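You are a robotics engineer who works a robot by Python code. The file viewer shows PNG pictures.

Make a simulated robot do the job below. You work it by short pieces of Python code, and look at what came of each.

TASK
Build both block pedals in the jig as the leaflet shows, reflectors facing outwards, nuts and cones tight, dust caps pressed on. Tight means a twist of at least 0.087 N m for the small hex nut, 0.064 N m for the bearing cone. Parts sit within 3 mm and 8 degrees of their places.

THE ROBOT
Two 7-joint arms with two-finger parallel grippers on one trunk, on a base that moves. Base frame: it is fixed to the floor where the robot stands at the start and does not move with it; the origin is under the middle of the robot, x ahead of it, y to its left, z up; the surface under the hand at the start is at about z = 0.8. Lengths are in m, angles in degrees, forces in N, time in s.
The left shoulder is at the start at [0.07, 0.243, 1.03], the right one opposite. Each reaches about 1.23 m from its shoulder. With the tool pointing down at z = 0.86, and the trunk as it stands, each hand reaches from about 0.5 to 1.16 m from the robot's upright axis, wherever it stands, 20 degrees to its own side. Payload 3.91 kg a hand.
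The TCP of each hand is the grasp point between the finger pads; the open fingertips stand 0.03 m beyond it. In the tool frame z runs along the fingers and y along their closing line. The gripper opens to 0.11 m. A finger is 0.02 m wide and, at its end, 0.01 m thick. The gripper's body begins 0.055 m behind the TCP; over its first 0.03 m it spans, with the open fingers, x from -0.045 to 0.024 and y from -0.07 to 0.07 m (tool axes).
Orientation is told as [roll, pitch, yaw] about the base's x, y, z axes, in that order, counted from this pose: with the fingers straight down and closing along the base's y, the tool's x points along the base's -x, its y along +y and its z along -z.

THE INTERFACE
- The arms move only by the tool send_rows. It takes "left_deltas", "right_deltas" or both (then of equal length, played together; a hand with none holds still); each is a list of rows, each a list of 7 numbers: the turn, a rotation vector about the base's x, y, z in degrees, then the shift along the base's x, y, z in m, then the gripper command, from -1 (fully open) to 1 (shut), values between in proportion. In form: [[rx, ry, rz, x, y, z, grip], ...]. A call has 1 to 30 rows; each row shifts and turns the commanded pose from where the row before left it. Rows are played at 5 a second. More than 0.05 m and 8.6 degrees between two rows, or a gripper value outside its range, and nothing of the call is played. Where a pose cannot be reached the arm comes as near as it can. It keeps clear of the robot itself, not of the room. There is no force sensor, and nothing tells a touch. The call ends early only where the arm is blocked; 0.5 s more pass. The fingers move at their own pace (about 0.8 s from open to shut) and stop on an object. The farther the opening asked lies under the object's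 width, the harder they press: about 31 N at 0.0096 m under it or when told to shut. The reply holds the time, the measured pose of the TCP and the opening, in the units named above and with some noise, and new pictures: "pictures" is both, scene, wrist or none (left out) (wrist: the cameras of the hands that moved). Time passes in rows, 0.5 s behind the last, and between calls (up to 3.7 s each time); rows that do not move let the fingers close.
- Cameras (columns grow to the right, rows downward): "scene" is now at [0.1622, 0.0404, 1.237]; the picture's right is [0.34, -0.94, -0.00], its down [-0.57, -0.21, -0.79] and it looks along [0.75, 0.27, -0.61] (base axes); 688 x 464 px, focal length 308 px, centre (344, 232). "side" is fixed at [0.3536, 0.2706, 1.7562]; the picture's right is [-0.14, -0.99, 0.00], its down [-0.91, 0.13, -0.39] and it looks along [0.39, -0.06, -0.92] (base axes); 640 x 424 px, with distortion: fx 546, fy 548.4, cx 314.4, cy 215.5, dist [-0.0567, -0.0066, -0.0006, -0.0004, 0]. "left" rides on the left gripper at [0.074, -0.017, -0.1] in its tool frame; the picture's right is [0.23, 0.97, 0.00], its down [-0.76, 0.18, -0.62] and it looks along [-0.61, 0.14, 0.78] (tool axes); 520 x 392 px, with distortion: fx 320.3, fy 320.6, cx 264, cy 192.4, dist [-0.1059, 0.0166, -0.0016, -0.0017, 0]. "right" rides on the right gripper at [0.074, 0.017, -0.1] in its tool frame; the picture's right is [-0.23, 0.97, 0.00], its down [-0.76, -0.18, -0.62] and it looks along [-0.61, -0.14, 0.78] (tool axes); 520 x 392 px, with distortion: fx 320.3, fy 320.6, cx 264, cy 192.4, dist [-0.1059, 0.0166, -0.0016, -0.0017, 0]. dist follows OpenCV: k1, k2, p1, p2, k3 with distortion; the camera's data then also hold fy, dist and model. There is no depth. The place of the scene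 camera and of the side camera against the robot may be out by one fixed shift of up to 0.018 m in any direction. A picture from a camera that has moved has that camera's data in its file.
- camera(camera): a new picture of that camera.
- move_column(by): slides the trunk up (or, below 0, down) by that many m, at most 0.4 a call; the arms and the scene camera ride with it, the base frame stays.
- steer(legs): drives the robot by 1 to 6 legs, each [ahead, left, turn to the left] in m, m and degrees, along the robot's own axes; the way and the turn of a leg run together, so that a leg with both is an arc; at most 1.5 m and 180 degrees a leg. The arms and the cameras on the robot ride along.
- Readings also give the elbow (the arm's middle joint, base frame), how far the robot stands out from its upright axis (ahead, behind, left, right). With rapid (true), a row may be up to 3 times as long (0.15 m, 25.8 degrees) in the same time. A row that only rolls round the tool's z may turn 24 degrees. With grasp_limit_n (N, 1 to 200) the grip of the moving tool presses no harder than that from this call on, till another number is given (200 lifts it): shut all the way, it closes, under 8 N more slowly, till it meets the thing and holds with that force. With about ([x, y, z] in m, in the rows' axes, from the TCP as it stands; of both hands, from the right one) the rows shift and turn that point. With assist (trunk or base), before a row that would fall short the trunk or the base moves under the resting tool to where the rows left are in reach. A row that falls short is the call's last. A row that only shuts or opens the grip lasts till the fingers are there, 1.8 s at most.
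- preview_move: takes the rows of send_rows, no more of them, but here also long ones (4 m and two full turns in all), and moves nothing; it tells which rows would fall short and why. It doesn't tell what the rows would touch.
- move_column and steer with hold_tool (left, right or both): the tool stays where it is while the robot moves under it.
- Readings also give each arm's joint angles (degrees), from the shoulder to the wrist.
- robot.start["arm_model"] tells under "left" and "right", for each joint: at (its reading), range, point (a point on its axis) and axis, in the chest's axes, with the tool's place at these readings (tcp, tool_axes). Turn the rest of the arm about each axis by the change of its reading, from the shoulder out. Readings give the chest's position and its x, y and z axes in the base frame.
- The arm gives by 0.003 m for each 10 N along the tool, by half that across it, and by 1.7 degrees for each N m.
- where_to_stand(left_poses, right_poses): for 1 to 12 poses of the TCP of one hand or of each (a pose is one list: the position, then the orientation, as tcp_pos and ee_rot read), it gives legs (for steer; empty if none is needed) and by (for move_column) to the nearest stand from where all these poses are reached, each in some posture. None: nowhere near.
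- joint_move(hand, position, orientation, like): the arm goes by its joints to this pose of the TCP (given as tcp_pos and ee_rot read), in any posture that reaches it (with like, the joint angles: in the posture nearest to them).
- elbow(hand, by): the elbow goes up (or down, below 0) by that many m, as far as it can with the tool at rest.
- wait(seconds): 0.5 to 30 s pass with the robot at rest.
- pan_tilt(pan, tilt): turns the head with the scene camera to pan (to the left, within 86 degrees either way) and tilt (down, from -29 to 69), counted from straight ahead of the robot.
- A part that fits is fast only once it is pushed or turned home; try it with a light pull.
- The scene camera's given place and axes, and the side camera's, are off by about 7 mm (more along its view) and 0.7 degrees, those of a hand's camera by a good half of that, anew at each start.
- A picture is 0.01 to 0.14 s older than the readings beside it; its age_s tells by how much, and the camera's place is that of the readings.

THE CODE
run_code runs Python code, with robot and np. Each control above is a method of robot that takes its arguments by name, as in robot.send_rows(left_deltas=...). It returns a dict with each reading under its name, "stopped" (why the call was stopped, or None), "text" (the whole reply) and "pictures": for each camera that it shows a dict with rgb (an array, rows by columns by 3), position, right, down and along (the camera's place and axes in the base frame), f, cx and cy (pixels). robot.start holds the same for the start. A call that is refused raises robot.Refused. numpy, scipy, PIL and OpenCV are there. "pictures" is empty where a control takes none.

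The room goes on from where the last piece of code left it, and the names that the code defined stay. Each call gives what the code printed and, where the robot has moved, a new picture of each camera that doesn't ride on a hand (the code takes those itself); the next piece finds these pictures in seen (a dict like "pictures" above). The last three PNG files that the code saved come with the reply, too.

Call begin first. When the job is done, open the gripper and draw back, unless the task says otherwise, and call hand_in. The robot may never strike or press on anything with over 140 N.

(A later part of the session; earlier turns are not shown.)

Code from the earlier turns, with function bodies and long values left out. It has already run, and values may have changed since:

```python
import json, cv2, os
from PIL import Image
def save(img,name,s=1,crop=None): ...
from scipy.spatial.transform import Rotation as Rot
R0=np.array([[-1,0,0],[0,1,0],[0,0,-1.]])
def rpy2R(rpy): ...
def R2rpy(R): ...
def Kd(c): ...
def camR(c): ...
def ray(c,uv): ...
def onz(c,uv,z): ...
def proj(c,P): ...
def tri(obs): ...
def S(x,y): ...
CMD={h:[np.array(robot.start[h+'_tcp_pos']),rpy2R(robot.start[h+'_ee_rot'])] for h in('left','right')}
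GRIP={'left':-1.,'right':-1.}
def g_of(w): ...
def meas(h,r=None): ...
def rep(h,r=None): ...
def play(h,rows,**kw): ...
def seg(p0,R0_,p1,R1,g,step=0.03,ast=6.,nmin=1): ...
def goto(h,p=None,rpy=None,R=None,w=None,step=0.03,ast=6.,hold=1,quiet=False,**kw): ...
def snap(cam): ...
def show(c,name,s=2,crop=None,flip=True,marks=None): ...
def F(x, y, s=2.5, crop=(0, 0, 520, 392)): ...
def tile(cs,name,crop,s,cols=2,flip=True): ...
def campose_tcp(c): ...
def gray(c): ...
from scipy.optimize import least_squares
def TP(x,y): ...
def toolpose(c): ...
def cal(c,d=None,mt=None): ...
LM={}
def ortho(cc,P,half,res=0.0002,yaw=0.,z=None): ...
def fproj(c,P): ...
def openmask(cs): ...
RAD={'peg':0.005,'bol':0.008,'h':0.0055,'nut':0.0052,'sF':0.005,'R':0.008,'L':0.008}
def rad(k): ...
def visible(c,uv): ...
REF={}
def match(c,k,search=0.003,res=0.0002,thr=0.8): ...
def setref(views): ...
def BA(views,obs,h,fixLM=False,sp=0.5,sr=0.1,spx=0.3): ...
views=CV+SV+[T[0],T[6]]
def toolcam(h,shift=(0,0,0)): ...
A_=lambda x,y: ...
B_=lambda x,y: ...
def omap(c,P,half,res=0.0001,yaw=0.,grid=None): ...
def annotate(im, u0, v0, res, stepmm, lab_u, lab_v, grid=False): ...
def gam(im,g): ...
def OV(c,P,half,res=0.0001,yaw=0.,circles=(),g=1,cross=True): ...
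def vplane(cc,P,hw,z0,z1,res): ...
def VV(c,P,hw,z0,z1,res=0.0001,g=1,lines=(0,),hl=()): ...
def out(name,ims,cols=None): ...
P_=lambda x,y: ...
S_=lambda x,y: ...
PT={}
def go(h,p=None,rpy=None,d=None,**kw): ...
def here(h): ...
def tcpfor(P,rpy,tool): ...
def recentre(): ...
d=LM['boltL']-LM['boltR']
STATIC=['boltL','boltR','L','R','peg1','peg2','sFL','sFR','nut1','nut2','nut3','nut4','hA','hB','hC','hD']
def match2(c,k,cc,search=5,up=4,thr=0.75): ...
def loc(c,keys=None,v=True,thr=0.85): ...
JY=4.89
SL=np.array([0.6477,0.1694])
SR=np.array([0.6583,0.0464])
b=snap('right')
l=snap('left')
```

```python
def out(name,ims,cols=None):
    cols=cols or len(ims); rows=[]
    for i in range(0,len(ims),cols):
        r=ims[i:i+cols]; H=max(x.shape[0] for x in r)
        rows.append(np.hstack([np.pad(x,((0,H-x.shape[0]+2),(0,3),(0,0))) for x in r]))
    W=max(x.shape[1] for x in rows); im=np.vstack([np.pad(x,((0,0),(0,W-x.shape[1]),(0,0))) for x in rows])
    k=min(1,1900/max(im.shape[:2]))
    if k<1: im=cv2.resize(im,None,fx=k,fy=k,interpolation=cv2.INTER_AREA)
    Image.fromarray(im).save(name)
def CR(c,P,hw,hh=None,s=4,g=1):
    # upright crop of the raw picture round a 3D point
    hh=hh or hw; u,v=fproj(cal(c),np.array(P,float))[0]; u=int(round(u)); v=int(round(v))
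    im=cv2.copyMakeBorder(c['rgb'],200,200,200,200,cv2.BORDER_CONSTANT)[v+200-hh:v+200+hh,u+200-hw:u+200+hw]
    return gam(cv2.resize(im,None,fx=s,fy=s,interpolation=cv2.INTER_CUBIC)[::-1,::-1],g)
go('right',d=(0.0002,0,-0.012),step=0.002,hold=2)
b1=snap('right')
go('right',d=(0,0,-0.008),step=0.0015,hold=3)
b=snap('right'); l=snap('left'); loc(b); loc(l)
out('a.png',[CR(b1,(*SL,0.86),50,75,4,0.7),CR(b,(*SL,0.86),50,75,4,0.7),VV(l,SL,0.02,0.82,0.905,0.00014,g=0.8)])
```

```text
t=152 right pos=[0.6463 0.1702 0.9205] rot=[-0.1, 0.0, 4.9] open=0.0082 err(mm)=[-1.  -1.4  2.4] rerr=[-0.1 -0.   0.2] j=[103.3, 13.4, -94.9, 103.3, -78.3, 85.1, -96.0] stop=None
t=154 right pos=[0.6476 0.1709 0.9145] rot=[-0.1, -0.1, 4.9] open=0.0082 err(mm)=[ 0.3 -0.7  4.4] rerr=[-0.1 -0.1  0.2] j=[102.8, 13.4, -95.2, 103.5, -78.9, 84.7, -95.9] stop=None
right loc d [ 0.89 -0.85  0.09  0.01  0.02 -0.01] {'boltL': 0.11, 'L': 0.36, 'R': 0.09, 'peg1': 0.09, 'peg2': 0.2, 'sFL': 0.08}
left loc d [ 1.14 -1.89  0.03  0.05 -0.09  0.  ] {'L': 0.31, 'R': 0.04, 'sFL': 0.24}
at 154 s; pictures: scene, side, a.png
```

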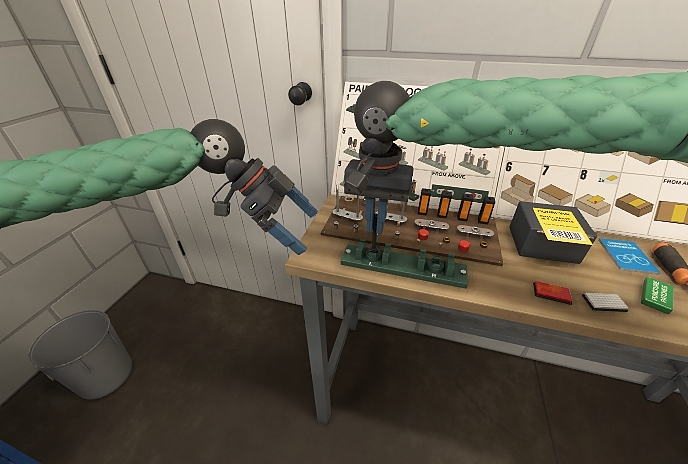

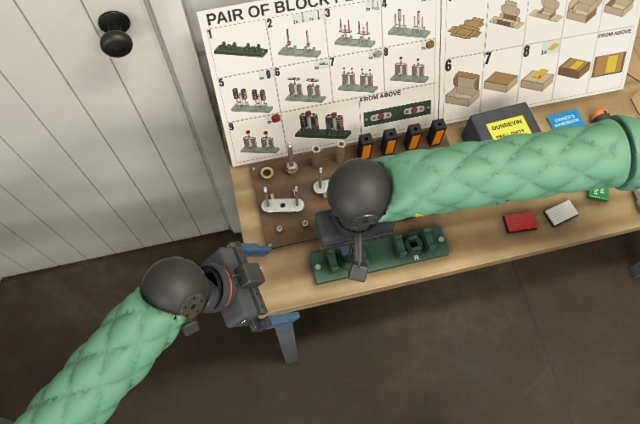

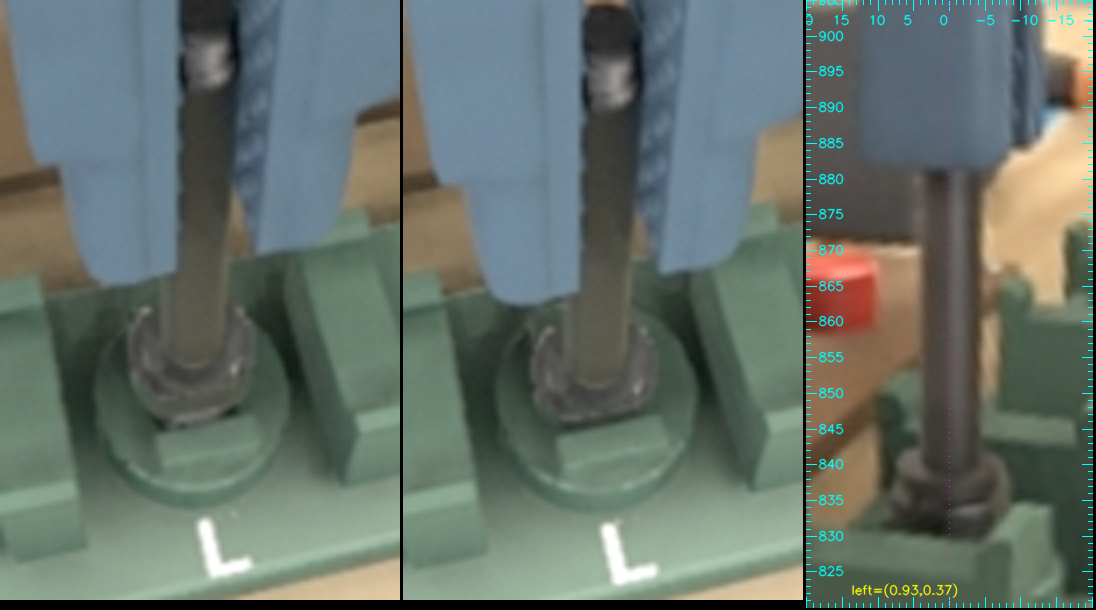

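```python
go('right',d=(0,0,-0.003),step=0.001,hold=3)
b=snap('right'); loc(b); l1=snap('left'); loc(l1,v=False)
go('right',d=(0,0,0.002),hold=1,quiet=True)
go('right',w=0.036,hold=4,quiet=True)
go('right',d=(0,0,0.06),step=0.015,hold=2,quiet=True)
b2=snap('right'); loc(b2); l2=snap('left'); loc(l2,v=False)
go('right',(0.74,0.2,0.985),quiet=True)
go('right',(0.845,0.2455,0.975),quiet=True)
go('right',(0.845,0.2455,0.905),step=0.012,hold=3)
a=snap('right')
out('a.png',[VV(l1,SL,0.02,0.82,0.925,0.00016,g=0.8),VV(l2,SL,0.02,0.82,0.925,0.00016,g=0.8),VV(b2,SL,0.02,0.82,0.925,0.00016,g=0.8),VV(a,PT['spR'],0.02,0.82,0.925,0.00016)])
```

```text
t=155 right pos=[0.6469 0.1711 0.9108] rot=[-0.1, 0.0, 4.9] open=0.0082 err(mm)=[-0.4 -0.5  3.7] rerr=[-0.1 -0.   0.2] j=[102.7, 13.3, -95.3, 103.4, -79.0, 84.7, -95.9] stop=None
right loc d [ 1.17 -0.74  0.48 -0.04  0.   -0.05] {'boltL': 0.15, 'L': 0.29, 'R': 0.15, 'peg1': 0.14, 'peg2': 0.12, 'sFL': 0.06}
right loc d [ 0.9  -1.28 -0.17 -0.01 -0.   -0.03] {'boltL': 0.17, 'boltR': 0.18, 'L': 0.19, 'R': 0.01, 'peg2': 0.2, 'sFL': 0.14, 'nut1': 0.26, 'nut4': 0.27, 'hC': 0.02, 'hD': 0.11}
t=164 right pos=[0.8459 0.245  0.9053] rot=[-0.1, -0.1, 4.9] open=0.0359 err(mm)=[ 0.4 -1.6  3.2] rerr=[-0.1 -0.1  0.2] j=[99.5, -0.1, -96.2, 67.2, -79.4, 87.5, -118.2] stop=None
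at 164 s; pictures: scene, side, a.png
```

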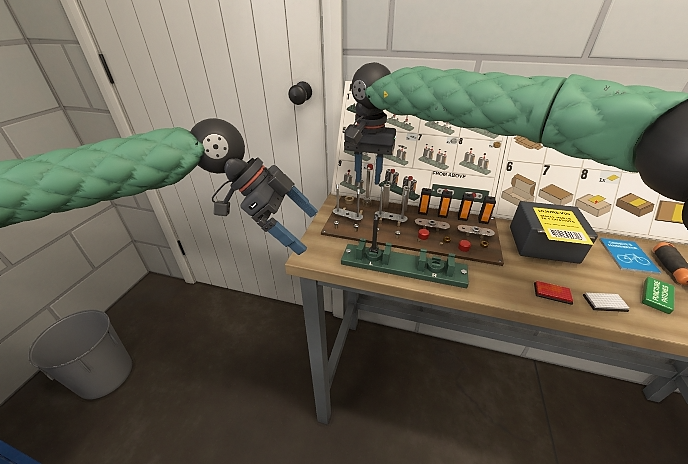

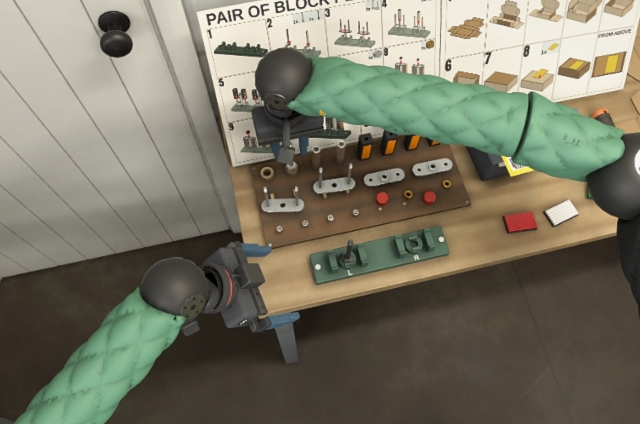

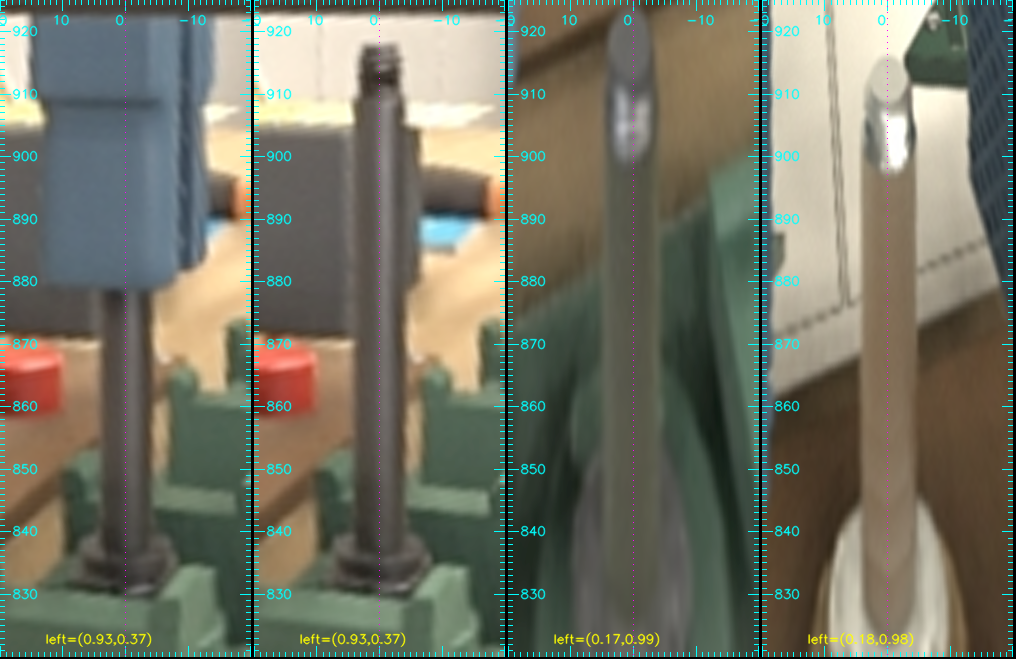

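```python
def prev(h,p,rpy):
    rv=Rot.from_matrix(rpy2R(rpy)@CMD[h][1].T).as_rotvec(degrees=True)
    return robot.preview_move(**{h+'_deltas':[list(rv)+list(np.array(p)-here(h))+[GRIP[h]]]})['text']
OBS_L=((0.60,0.31,0.90),(0,-40,-75)); OBS_R=((0.56,0.175,0.905),(0,-40,-65))
go('right',w=0,hold=4)
go('right',d=(0,0,0.02),step=0.004,quiet=True)
go('right',d=(0,0,0.09),step=0.02,quiet=True)
t=prev('left',*OBS_R); print(t)
if 'every row' in t:
    go('left',(0.55,0.28,0.905),(0,-40,-70),quiet=True); go('left',*OBS_R)
go('right',(SR[0]-0.001,SR[1]+0.001,1.015),step=0.025,quiet=True)
go('right',(SR[0]-0.001,SR[1]+0.001,0.933),step=0.012,hold=4)
b=snap('right'); l=snap('left'); loc(b); loc(l)
out('a.png',[VV(b,SR,0.015,0.80,0.88,0.00014),VV(l,SR,0.015,0.83,0.91,0.00014),OV(b,(*SR,0.848),0.016,0.00006,JY,circles=(0.009,))])
show(l,'b.png',2,(0,0,520,270))
```

```text
t=165 right pos=[0.8457 0.245  0.9055] rot=[-0.2, 0.0, 4.9] open=0.008 err(mm)=[ 0.2 -1.6  3.4] rerr=[-0.2 -0.   0.2] j=[99.5, -0.2, -96.2, 67.1, -79.3, 87.7, -118.3] stop=None
every row is in reach
t=171 left pos=[0.56   0.1755 0.9052] rot=[-0.1, -40.2, -65.0] open=0.11 err(mm)=[-0.6 -0.6  2.5] rerr=[-0.2 -0.  -0.1] j=[75.6, 68.7, -70.6, 139.5, 87.0, -57.8, 5.7] stop=None
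t=176 right pos=[0.6574 0.0465 0.932 ] rot=[-0.2, 0.0, 4.9] open=0.008 err(mm)=[-0.4 -2.   1.9] rerr=[-0.2 -0.   0.2] j=[103.9, 26.2, -94.9, 110.9, -78.4, 86.7, -101.1] stop=None
right loc d [ 1.06 -0.35 -0.12 -0.01 -0.05 -0.02] {'boltR': 0.07, 'R': 0.12, 'peg1': 0.08, 'nut2': 0.08, 'nut4': 0.29, 'hA': 0.21}
left loc d [ 1.88 -0.62 -0.16  0.03 -0.03  0.04] {'boltL': 0.12, 'R': 0.27}
at 176 s; pictures: scene, side, a.png, b.png
```

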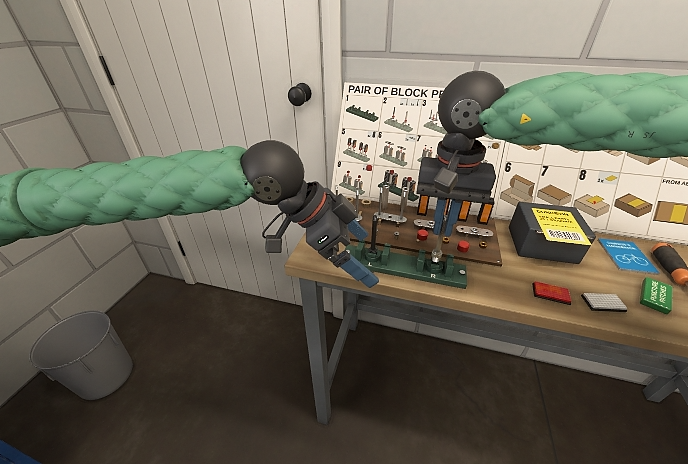

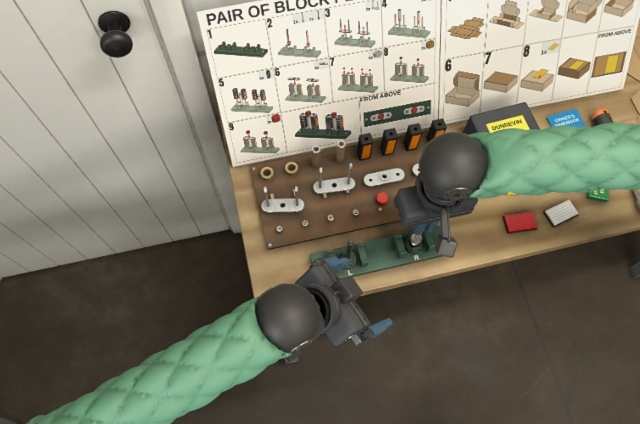

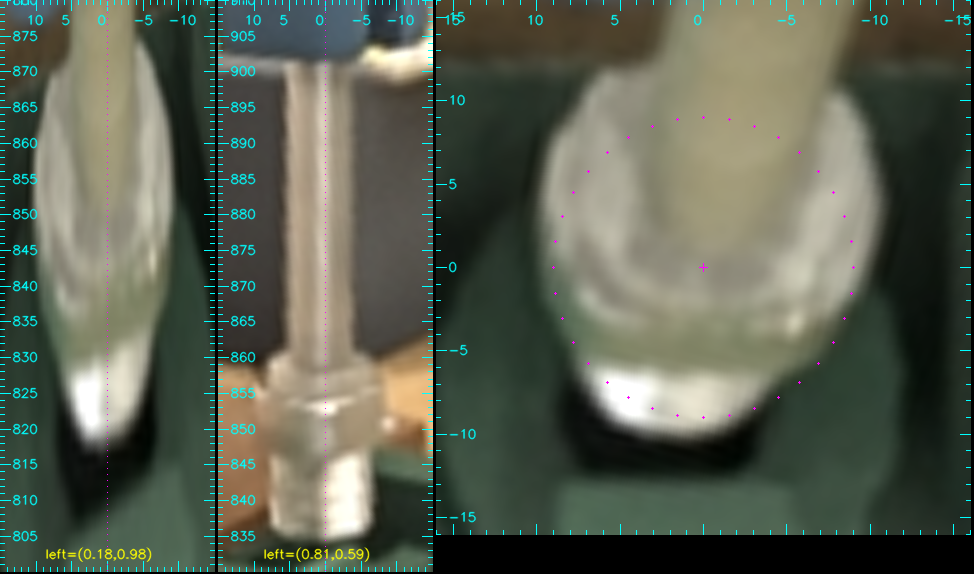

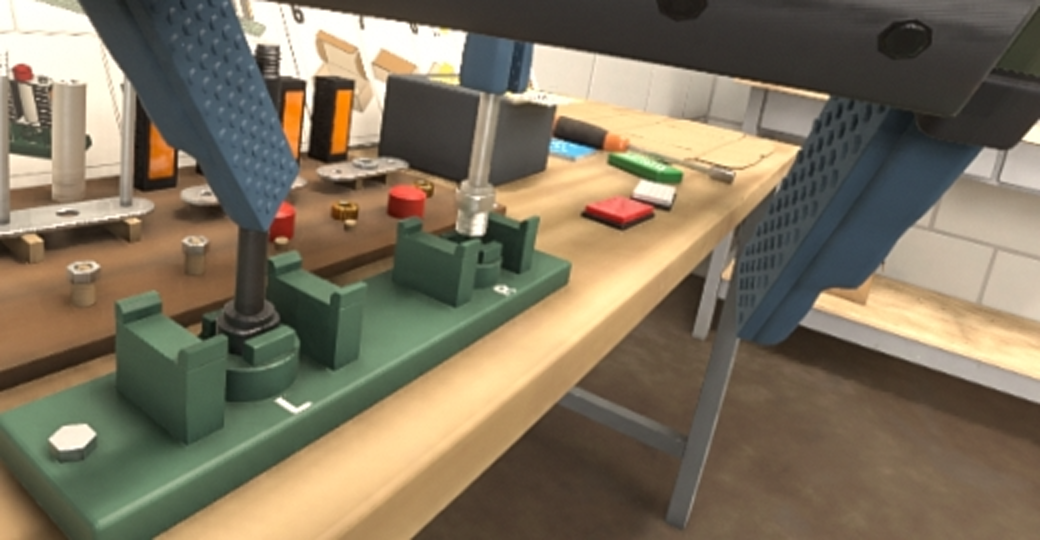

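```python
go('right',d=(-0.0003,-0.0005,-0.002),hold=1,quiet=True)
go('right',d=(0,0,-0.018),step=0.002,hold=2)
b=snap('right'); loc(b)
go('right',d=(0,0,-0.003),step=0.001,hold=3)
b=snap('right'); l=snap('left'); loc(b); loc(l)
out('a.png',[CR(b,(*SR,0.85),50,60,4),VV(l,SR,0.02,0.82,0.905,0.00018)])
```

```text
t=179 right pos=[0.6562 0.0471 0.9136] rot=[-0.2, 0.0, 4.9] open=0.008 err(mm)=[-1.3 -0.9  3.5] rerr=[-0.2 -0.   0.2] j=[102.6, 26.2, -95.6, 111.3, -79.9, 85.8, -100.7] stop=None
right loc d [ 1.24 -0.19  0.03 -0.01 -0.02 -0.02] {'boltR': 0.02, 'R': 0.09, 'peg1': 0.02, 'nut4': 0.06}
t=180 right pos=[0.6573 0.0475 0.9106] rot=[-0.1, 0.2, 4.8] open=0.008 err(mm)=[-0.2 -0.5  3.5] rerr=[-0.1  0.2  0.1] j=[102.5, 26.1, -95.7, 111.2, -80.0, 85.8, -100.7] stop=None
right loc d [ 1.01 -0.14  0.89  0.03 -0.03 -0.  ] {'boltR': 0.14, 'R': 0.06, 'peg1': 0.16, 'sFR': 0.15, 'nut4': 0.08}
left loc d [ 1.76 -0.79 -0.03  0.06  0.01  0.11] {'boltL': 0.14, 'R': 0.09, 'hC': 0.24}
at 180 s; pictures: scene, side, a.png
```

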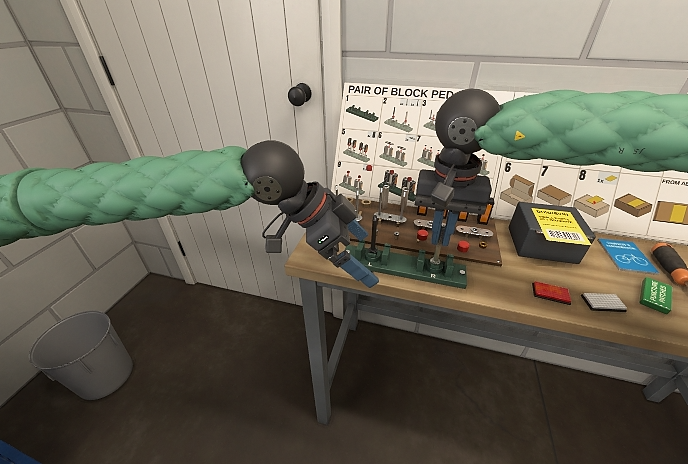

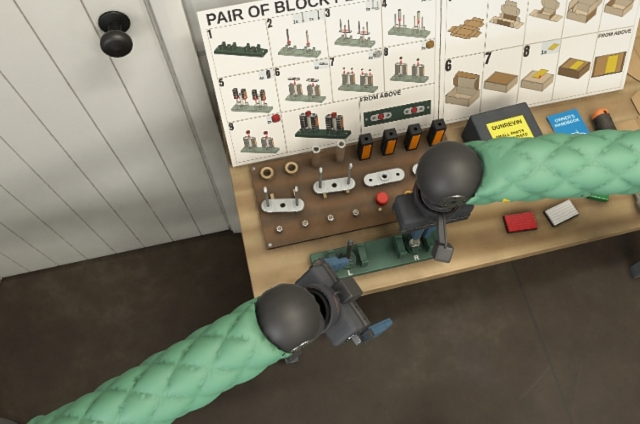

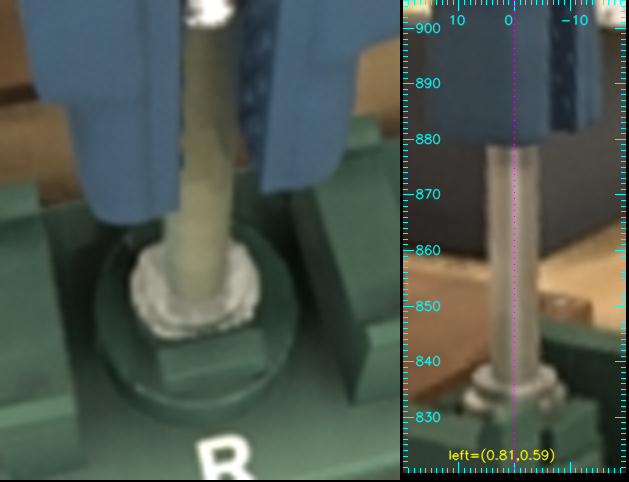

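```python
go('right',d=(0,0,0.002),hold=1,quiet=True)
go('right',w=0.036,hold=4,quiet=True)
go('right',d=(0,0,0.065),step=0.015,hold=2,quiet=True)
b2=snap('right'); loc(b2); l2=snap('left'); loc(l2,v=False)
go('left',(0.54,0.28,0.93),(0,-40,-70),quiet=True); go('left',(0.60,0.33,0.935),(0,-40,-50),hold=4)
go('right',(0.75,0.22,0.975),w=0.11,hold=4); a=snap('right'); loc(a); l=snap('left'); loc(l)
out('a.png',[VV(l2,SR,0.012,0.815,0.925,0.0002),VV(b2,SR,0.012,0.815,0.925,0.0002)]+[VV(c,PT[k],0.012,0.815,0.905,0.00016) for k in('st1a','st1b','st2a','st2b') for c in (a,l)])
out('b.png',[OV(a,(*PT['ip1'][:2],0.8205),0.048,0.00016,-7.8,circles=(0.005,)),OV(a,(*PT['ip2'][:2],0.8205),0.048,0.00016,0,circles=(0.005,))])
```

```text
right loc d [ 1.21  0.1  -0.45 -0.   -0.02  0.03] {'boltR': 0.25, 'R': 0.06, 'peg2': 0.31, 'nut2': 0.06, 'nut3': 0.02, 'nut4': 0.16, 'hB': 0.16, 'hC': 0.04}
t=187 left pos=[0.6003 0.3299 0.9354] rot=[0.2, -40.3, -50.0] open=0.11 err(mm)=[-0.3 -1.2  2.7] rerr=[-0.1 -0.3  0.1] j=[72.4, 83.5, -64.8, 133.7, 93.3, -56.3, 0.1] stop=None
t=189 right pos=[0.7488 0.2199 0.974 ] rot=[0.3, 0.1, 4.9] open=0.1095 err(mm)=[-1.7 -1.2  1.9] rerr=[0.3 0.1 0.2] j=[104.0, 6.4, -92.7, 84.1, -76.4, 89.7, -107.5] stop=None
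right loc d [-0.07 -1.   -0.85  0.02  0.02  0.02] {'peg1': 0.41, 'peg2': 0.19, 'nut1': 0.05, 'nut2': 0.12, 'nut3': 0.06, 'nut4': 0.12, 'hA': 0.07, 'hB': 0.08, 'hC': 0.12, 'hD': 0.09}
left loc d [ 1.01 -2.29 -0.08  0.08 -0.02  0.08] {'R': 0.16, 'sFL': 0.41, 'hA': 0.61, 'hB': 0.16, 'hD': 0.33}
at 189 s; pictures: scene, side, a.png, b.png
```

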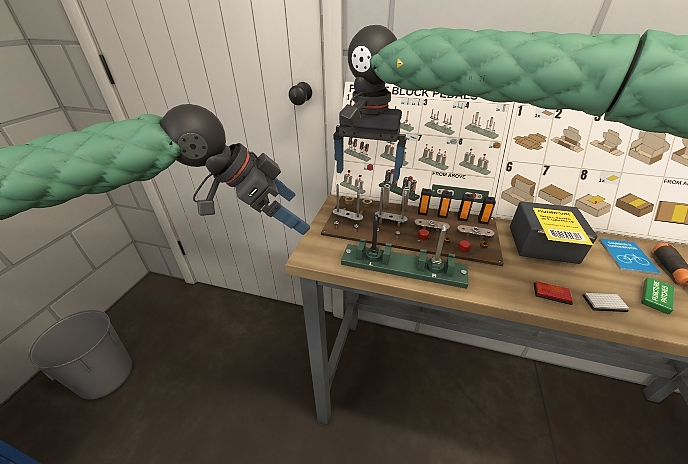

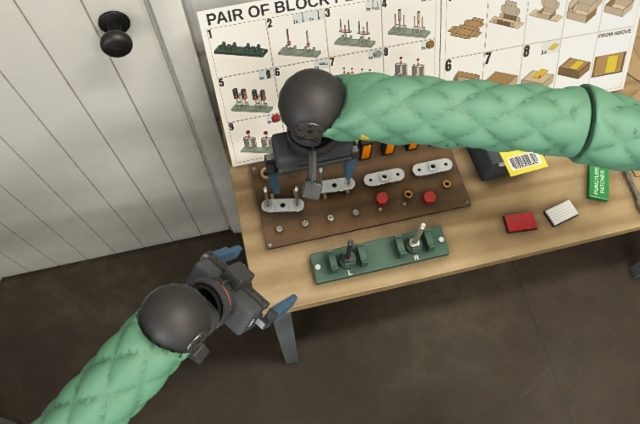

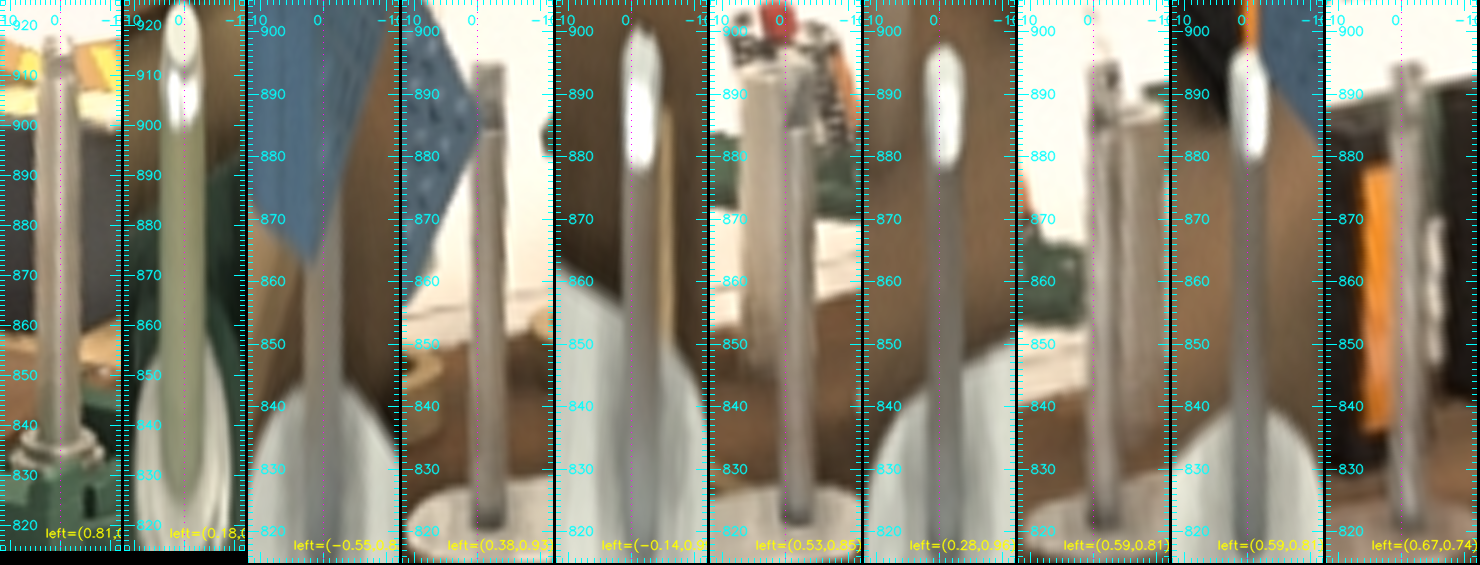

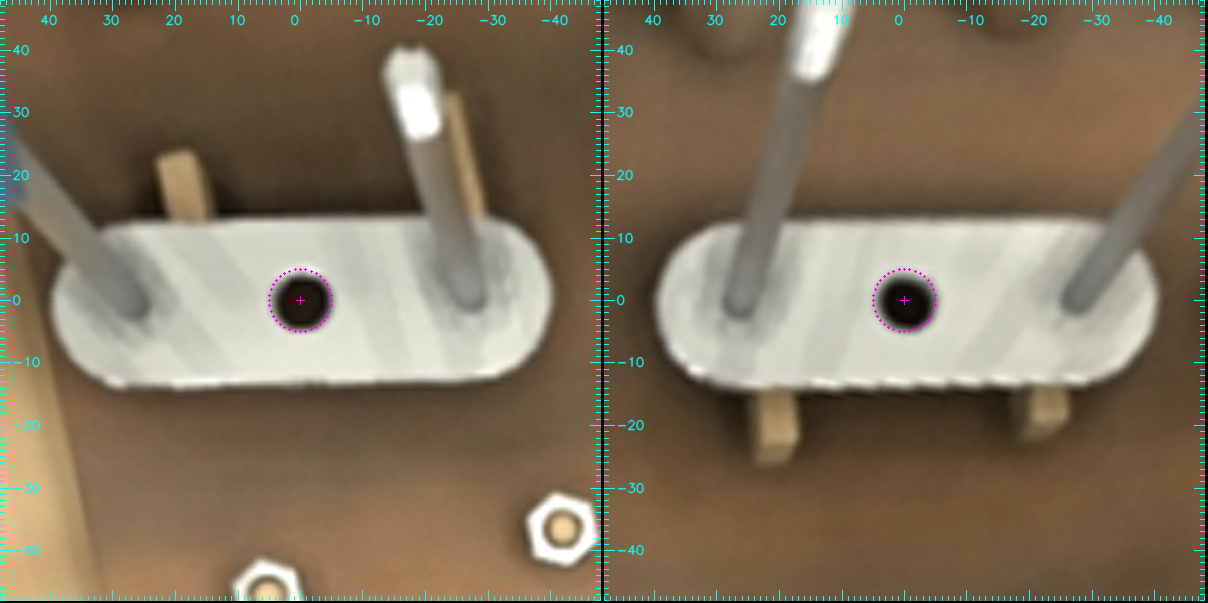

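```python
OBS_L=((0.595,0.31,0.925),(0,-42,-75)); OBS_R=((0.545,0.17,0.925),(0,-40,-63))
go('left',*OBS_L,quiet=True)
IP1=np.array([0.7696,0.2703]); IP2=np.array([0.7966,0.1690])
go('right',(IP1[0],IP1[1]+0.0005,0.96),(0,0,-6.8),w=0.078,hold=2,quiet=True)
go('right',(IP1[0],IP1[1]+0.0005,0.895),step=0.012,hold=3)
a=snap('right'); loc(a); print(cal(a)['tcp'])
out('a.png',[CR(a,(*IP1,0.87),130,110,2.5),OV(a,(*IP1,0.8205),0.045,0.00016,-6.8,circles=(0.005,))])
```

```text
t=194 right pos=[0.769 0.27  0.895] rot=[-0.1, -0.1, -6.4] open=0.0777 err(mm)=[-1.1 -1.9  2.9] rerr=[-0.1 -0.1  0.4] j=[100.2, 0.5, -96.8, 77.5, -78.9, 85.3, -97.6] stop=None
right loc d [-0.95 -1.77  0.11  0.03  0.06  0.06] {'nut2': 0.03, 'nut3': 0.15, 'nut4': 0.21, 'hA': 0.1, 'hB': 0.2}
[0.7686 0.269  0.8951]
at 194 s; pictures: scene, side, a.png
```

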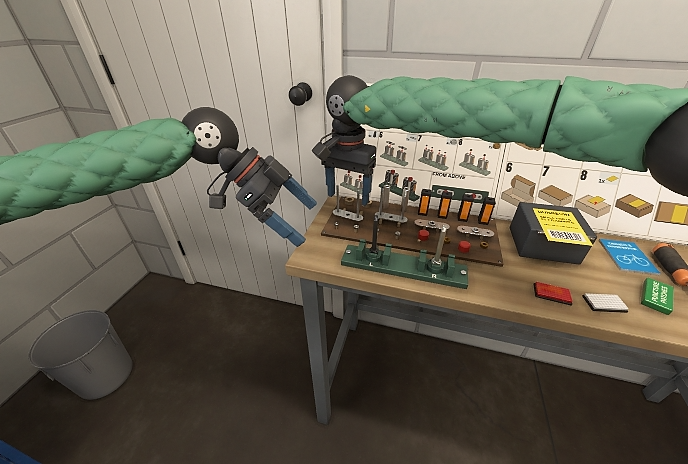

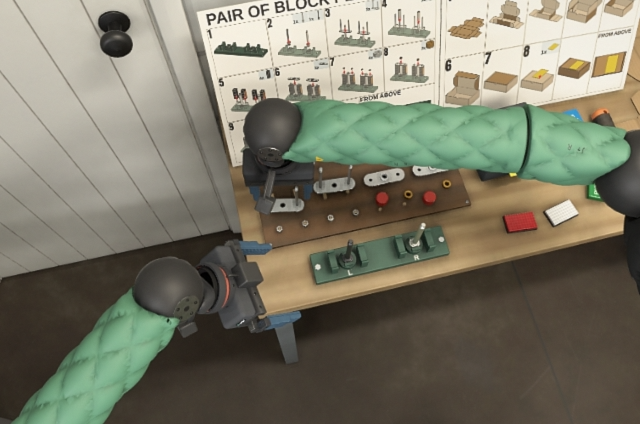

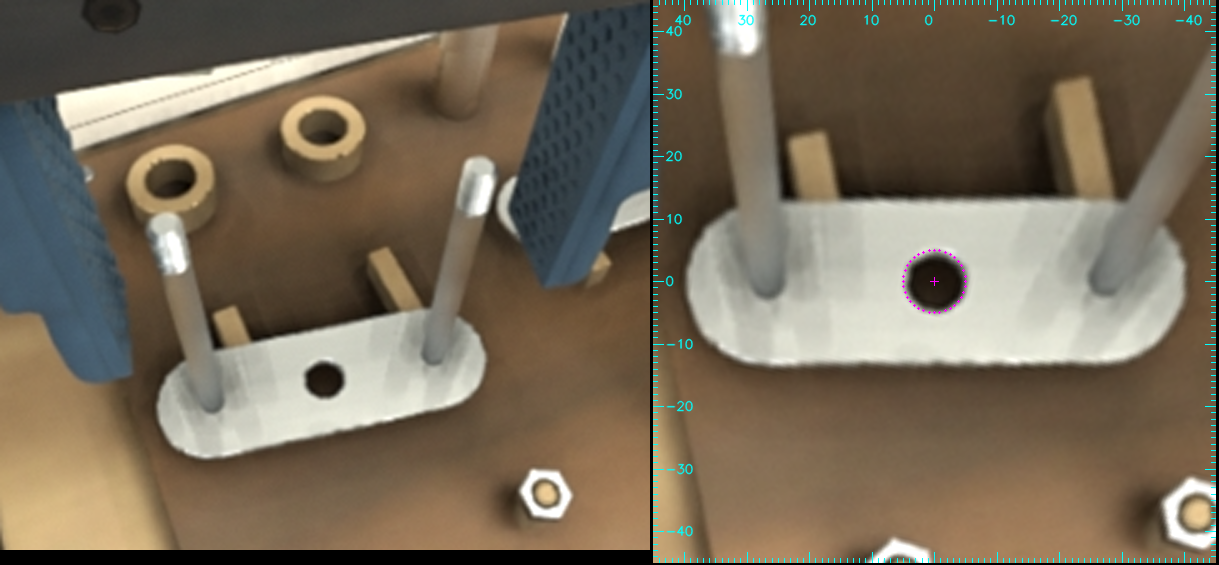

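```python
def fix(P,n=1,z=False,v=True):
    for _ in range(n):
        c=snap('right')
        if loc(c,v=False) is None: print('no landmarks'); return c
        e=np.array([P[0],P[1],P[2] if z else 0])-cal(c)['tcp']*[1,1,z]
        if v: print('fix',np.round(e*1000,2))
        if np.abs(e).max()>0.0002: go('right',d=e,hold=2,quiet=True)
def tcam(c):
    t=toolcam(c['name']); t['rgb']=c['rgb']; t['name']=c['name']
    # tool frame turned so that it reads like the base frame at yaw 0
    for k in('position','right','down','along'): t[k]=R0@t[k]
    return t
go('right',d=(0.0009,0.0011,0),w=0.064,hold=3,quiet=True)
go('right',w=0.0,hold=6,grasp_limit_n=25)
a=snap('right'); loc(a)
go('right',d=(0,0,0.015),step=0.004,quiet=True)
go('right',d=(0,0,0.10),step=0.02,quiet=True)
go('right',(SL[0]-0.001,SL[1]+0.001,1.01),(0,0,JY),step=0.02,hold=2,quiet=True)
go('right',d=(0,0,-0.009),step=0.004,hold=3)
b=snap('right'); l=snap('left'); loc(b); loc(l); print(cal(b)['tcp'])
zp=cal(b)['tcp'][2]-0.0745
out('a.png',[OV(tcam(a),(0,0,-0.0745),0.045,0.0002,circles=(0.005,)),OV(b,(*SL,zp),0.045,0.0002,JY,circles=(0.005,)),VV(l,SL,0.035,0.895,0.96,0.00015)])
```

```text
t=197 right pos=[0.7705 0.2711 0.8943] rot=[-0.1, -0.3, -6.4] open=0.059 err(mm)=[-0.5 -1.9  2.2] rerr=[-0.1 -0.3  0.4] j=[100.3, 0.3, -96.9, 77.3, -79.2, 85.2, -97.6] stop=None
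right loc d [-0.59 -1.17 -0.03  0.04  0.06  0.08] {'nut2': 0.06, 'nut3': 0.14, 'nut4': 0.22, 'hA': 0.12, 'hB': 0.25}
t=203 right pos=[0.6465 0.1702 0.9996] rot=[0.0, -0.2, 5.2] open=0.059 err(mm)=[-0.7 -1.3  1.5] rerr=[ 0.  -0.2  0.3] j=[107.0, 13.6, -90.6, 101.4, -73.8, 89.8, -97.4] stop=None
right loc d [ 0.36 -1.52 -0.88 -0.06  0.02 -0.02] {'boltL': 0.25, 'boltR': 0.17, 'L': 0.18, 'R': 0.11, 'peg2': 0.17, 'sFL': 0.28, 'sFR': 0.17, 'nut1': 0.15, 'nut4': 0.28, 'hA': 0.1, 'hD': 0.02}
left loc d [ 1.13 -2.95 -0.23  0.06 -0.1   0.01] {'L': 0.36, 'R': 0.14, 'sFL': 0.27}
[0.6471 0.1689 1.0001]
at 203 s; pictures: scene, side, a.png
```

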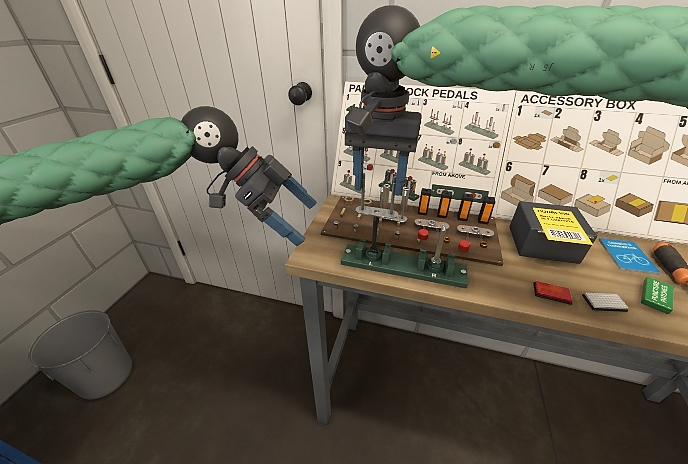

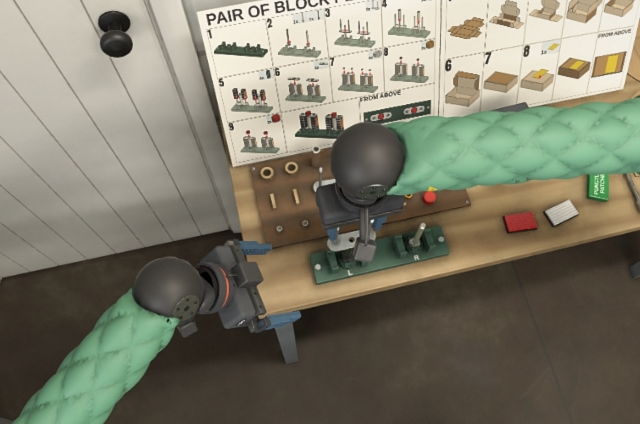

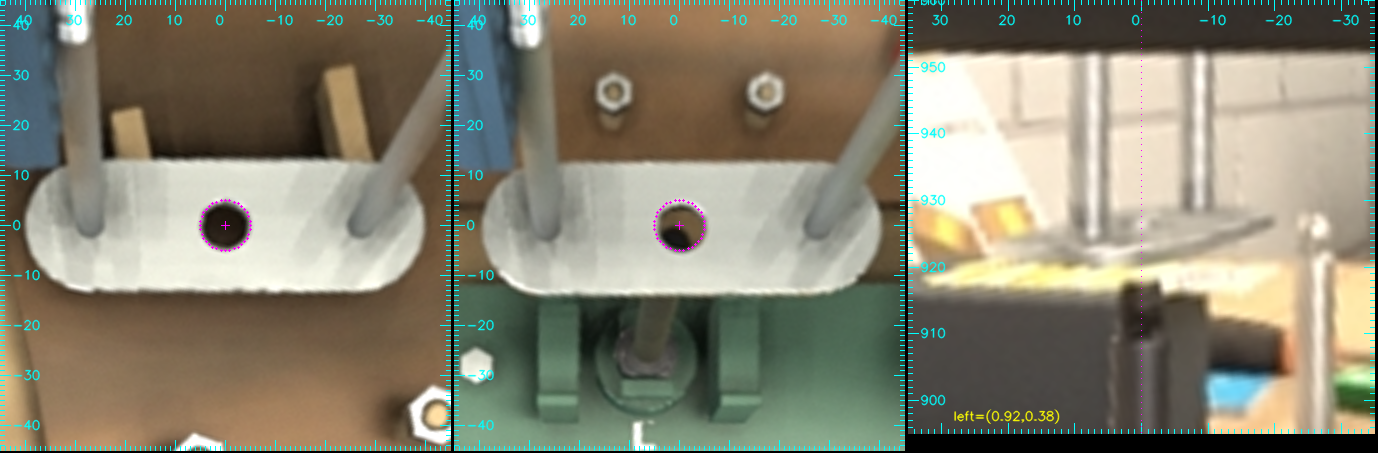

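```python
def rod(c,P,z0,z1,r,search=0.003,tol=0.0007):
    cc=cal(c) if 'cmd' in c else c; res=0.00005
    im,l_,n=vplane(cc,P,r+search+0.002,z0,z1,0.0001*0+res*1) 
    f=im.astype(float); g=np.linalg.norm(cv2.GaussianBlur(np.gradient(f,axis=1),(0,0),3),axis=2); g=np.sqrt(g).mean(0)**2
    best=None
    for o in range(-int(search/res),int(search/res)+1):
        for h in range(int((r-tol)/res),int((r+tol)/res)+1):
            s=np.sqrt(g[n-o-h]*g[n-o+h])
            if best is None or s>best[0]: best=(s,o*res,h*res)
    return best[1],l_,best[2]
def rod2(cs,P,z0,z1,r,v=True,**kw):
    m=[rod(c,P,z0,z1,r,**kw) for c in cs]
    x=np.linalg.lstsq(np.array([q[1] for q in m]),np.array([q[0] for q in m]),rcond=None)[0]
    if v: print('  rod',[(round(q[0]*1000,2),round(q[2]*2000,1)) for q in m],'->',np.round(x*1000,2))
    return np.array(P[:2])+x
UJ=np.array([-np.sin(np.radians(JY)),np.cos(np.radians(JY))]); VJ=np.array([UJ[1],-UJ[0]])
s1=rod2([b,l],SL+0.027*UJ,0.935,0.95,0.0025); s2=rod2([b,l],SL-0.027*UJ,0.935,0.95,0.0025)
print((s1+s2)/2-SL,np.linalg.norm(s1-s2),np.degrees(np.arctan2(-(s1-s2)[0],(s1-s2)[1])))
print(rod(l,SL,0.895,0.908,0.004),rod(b,SL,0.85,0.87,0.004))
out('a.png',[VV(c,SL+s*0.027*UJ,0.008,0.92,0.955,0.0001) for s in(1,-1) for c in (b,l)]+[VV(l,SL,0.008,0.89,0.925,0.0001)])
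```

```text
rod [(-0.95, 6.4), (-0.4, 4.1)] -> [ 0.   -0.97]
  rod [(1.1, 4.5), (-2.1, 3.6)] -> [-3.36  2.89]
[-0.0017  0.001 ] 0.04995933020777912 1.430708947229619
(0.0015500000000000002, array([0.9237, 0.3831]), 0.00335) (0.00025, array([0.1588, 0.9873]), 0.0047)
at 203 s; pictures: a.png
```

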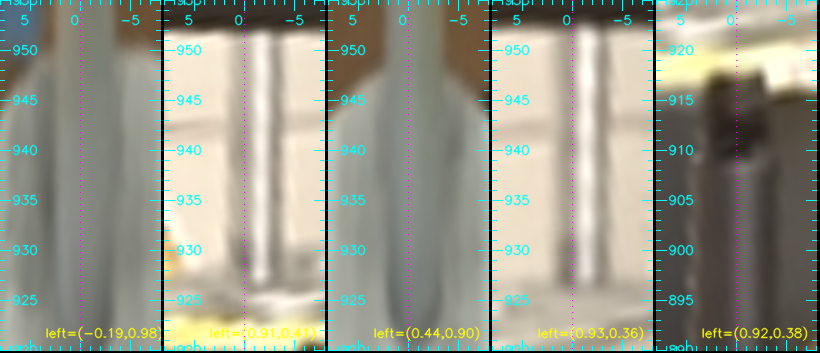

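```python
go('right',d=(0.0009,0.0005,-0.002),hold=2,quiet=True)
go('right',d=(0,0,-0.008),step=0.002,hold=2,quiet=True)
b=snap('right'); loc(b,v=False); print(cal(b)['tcp'])
go('right',d=(0,0,-0.012),step=0.002,hold=2)
b2=snap('right'); l=snap('left'); loc(b2,v=False); loc(l,v=False); print(cal(b2)['tcp'])
out('a.png',[OV(tcam(b),(0,0,-0.0745),0.02,0.0001,circles=(0.005,)),OV(tcam(b2),(0,0,-0.0745),0.02,0.0001,circles=(0.005,)),VV(l,SL,0.035,0.88,0.94,0.00015)])
```

```text
[0.6482 0.17   0.9908]
t=207 right pos=[0.647  0.172  0.9778] rot=[0.0, -0.2, 5.2] open=0.059 err(mm)=[-1.1  0.   1.7] rerr=[ 0.  -0.2  0.3] j=[105.7, 13.5, -91.4, 102.0, -75.3, 88.8, -97.0] stop=None
[0.6479 0.1697 0.9778]
at 207 s; pictures: scene, side, a.png
```

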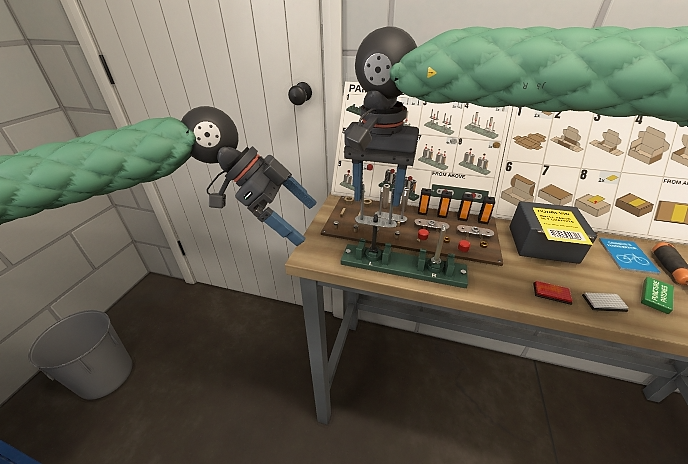

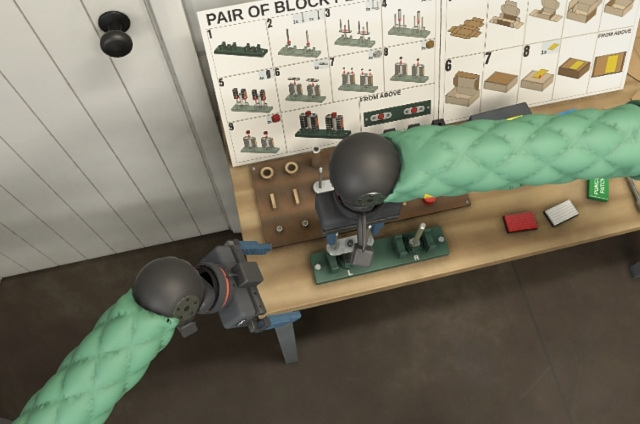

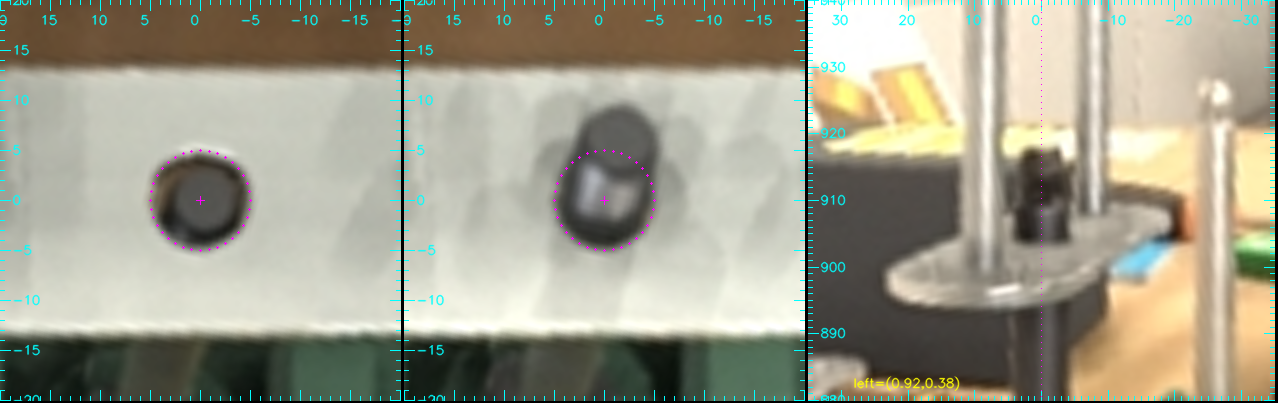

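```python
go('right',d=(0,0,-0.027),step=0.004,hold=1,quiet=True); fix(SL+[0.0002,0.0002])
go('right',d=(0,0,-0.028),step=0.004,hold=2,quiet=True); fix(SL+[0.0002,0.0002])
b=snap('right'); l=snap('left'); loc(b); loc(l,v=False); print(cal(b)['tcp'])
zp=cal(b)['tcp'][2]-0.0745
out('a.png',[OV(b,(*SL,zp),0.045,0.00015,JY,circles=(0.005,)),VV(l,SL,0.04,0.815,0.875,0.00015)])
```

```text
fix [-0.31  0.03  0.  ]
fix [ 0.62 -0.11  0.  ]
right loc d [-0.55 -1.06 -0.28 -0.04  0.05 -0.04] {'boltL': 0.14, 'boltR': 0.09, 'L': 0.18, 'R': 0.09, 'sFL': 0.05, 'nut4': 0.18}
[0.6474 0.1698 0.9237]
at 212 s; pictures: scene, side, a.png
```

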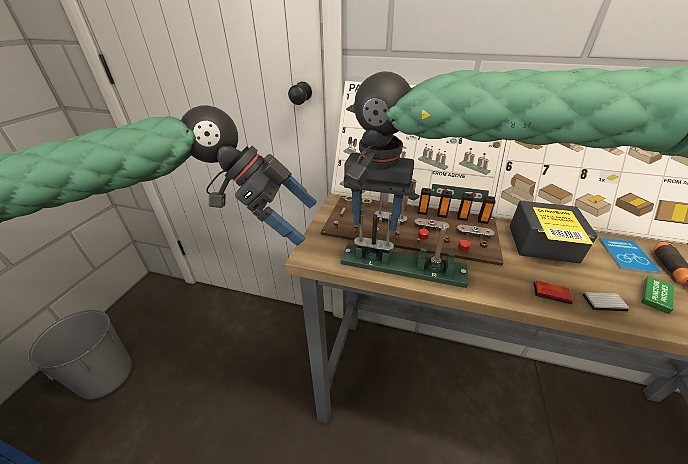

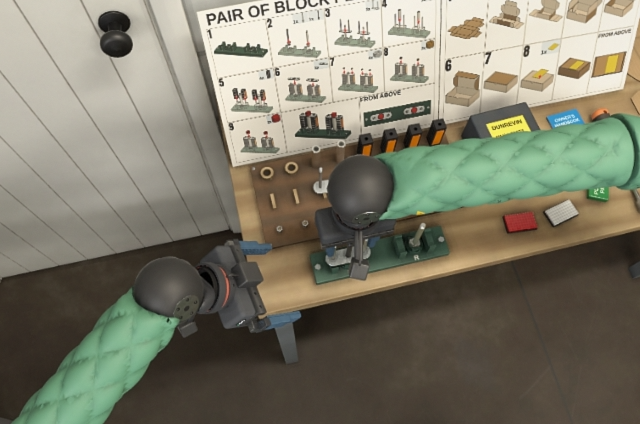

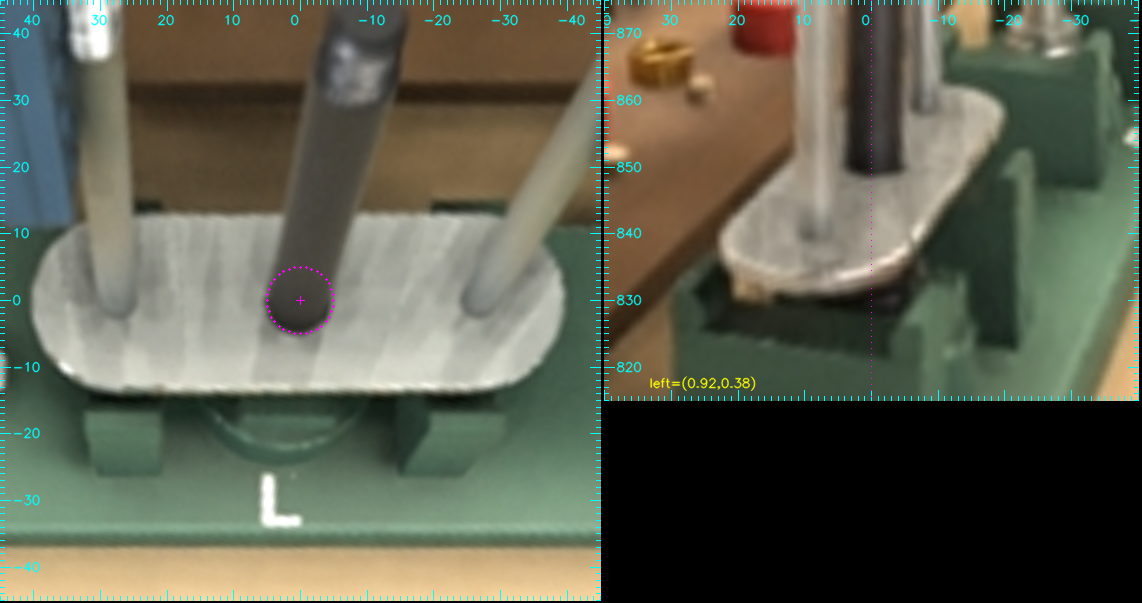

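```python
go('right',d=(0.0003,0,-0.009),step=0.0015,hold=2,quiet=True)
b=snap('right'); loc(b,v=False); print(cal(b)['tcp'],here('right'))
go('right',d=(0,0,-0.003),step=0.001,hold=2,quiet=True)
b=snap('right'); loc(b,v=False); print(cal(b)['tcp'],here('right'))
l1=snap('left'); loc(l1,v=False)
out('a.png',[OV(b,(*SL,0.840),0.045,0.00018,JY,circles=(0.005,)),OV(tcam(b),(0,0,-0.0745),0.045,0.00018,circles=(0.005,)),VV(l1,SL,0.04,0.81,0.875,0.00015)])
```

```text
[0.648  0.169  0.9143] [0.6482 0.1708 0.915 ]
[0.6484 0.1692 0.9133] [0.6482 0.1708 0.912 ]
at 215 s; pictures: scene, side, a.png
```

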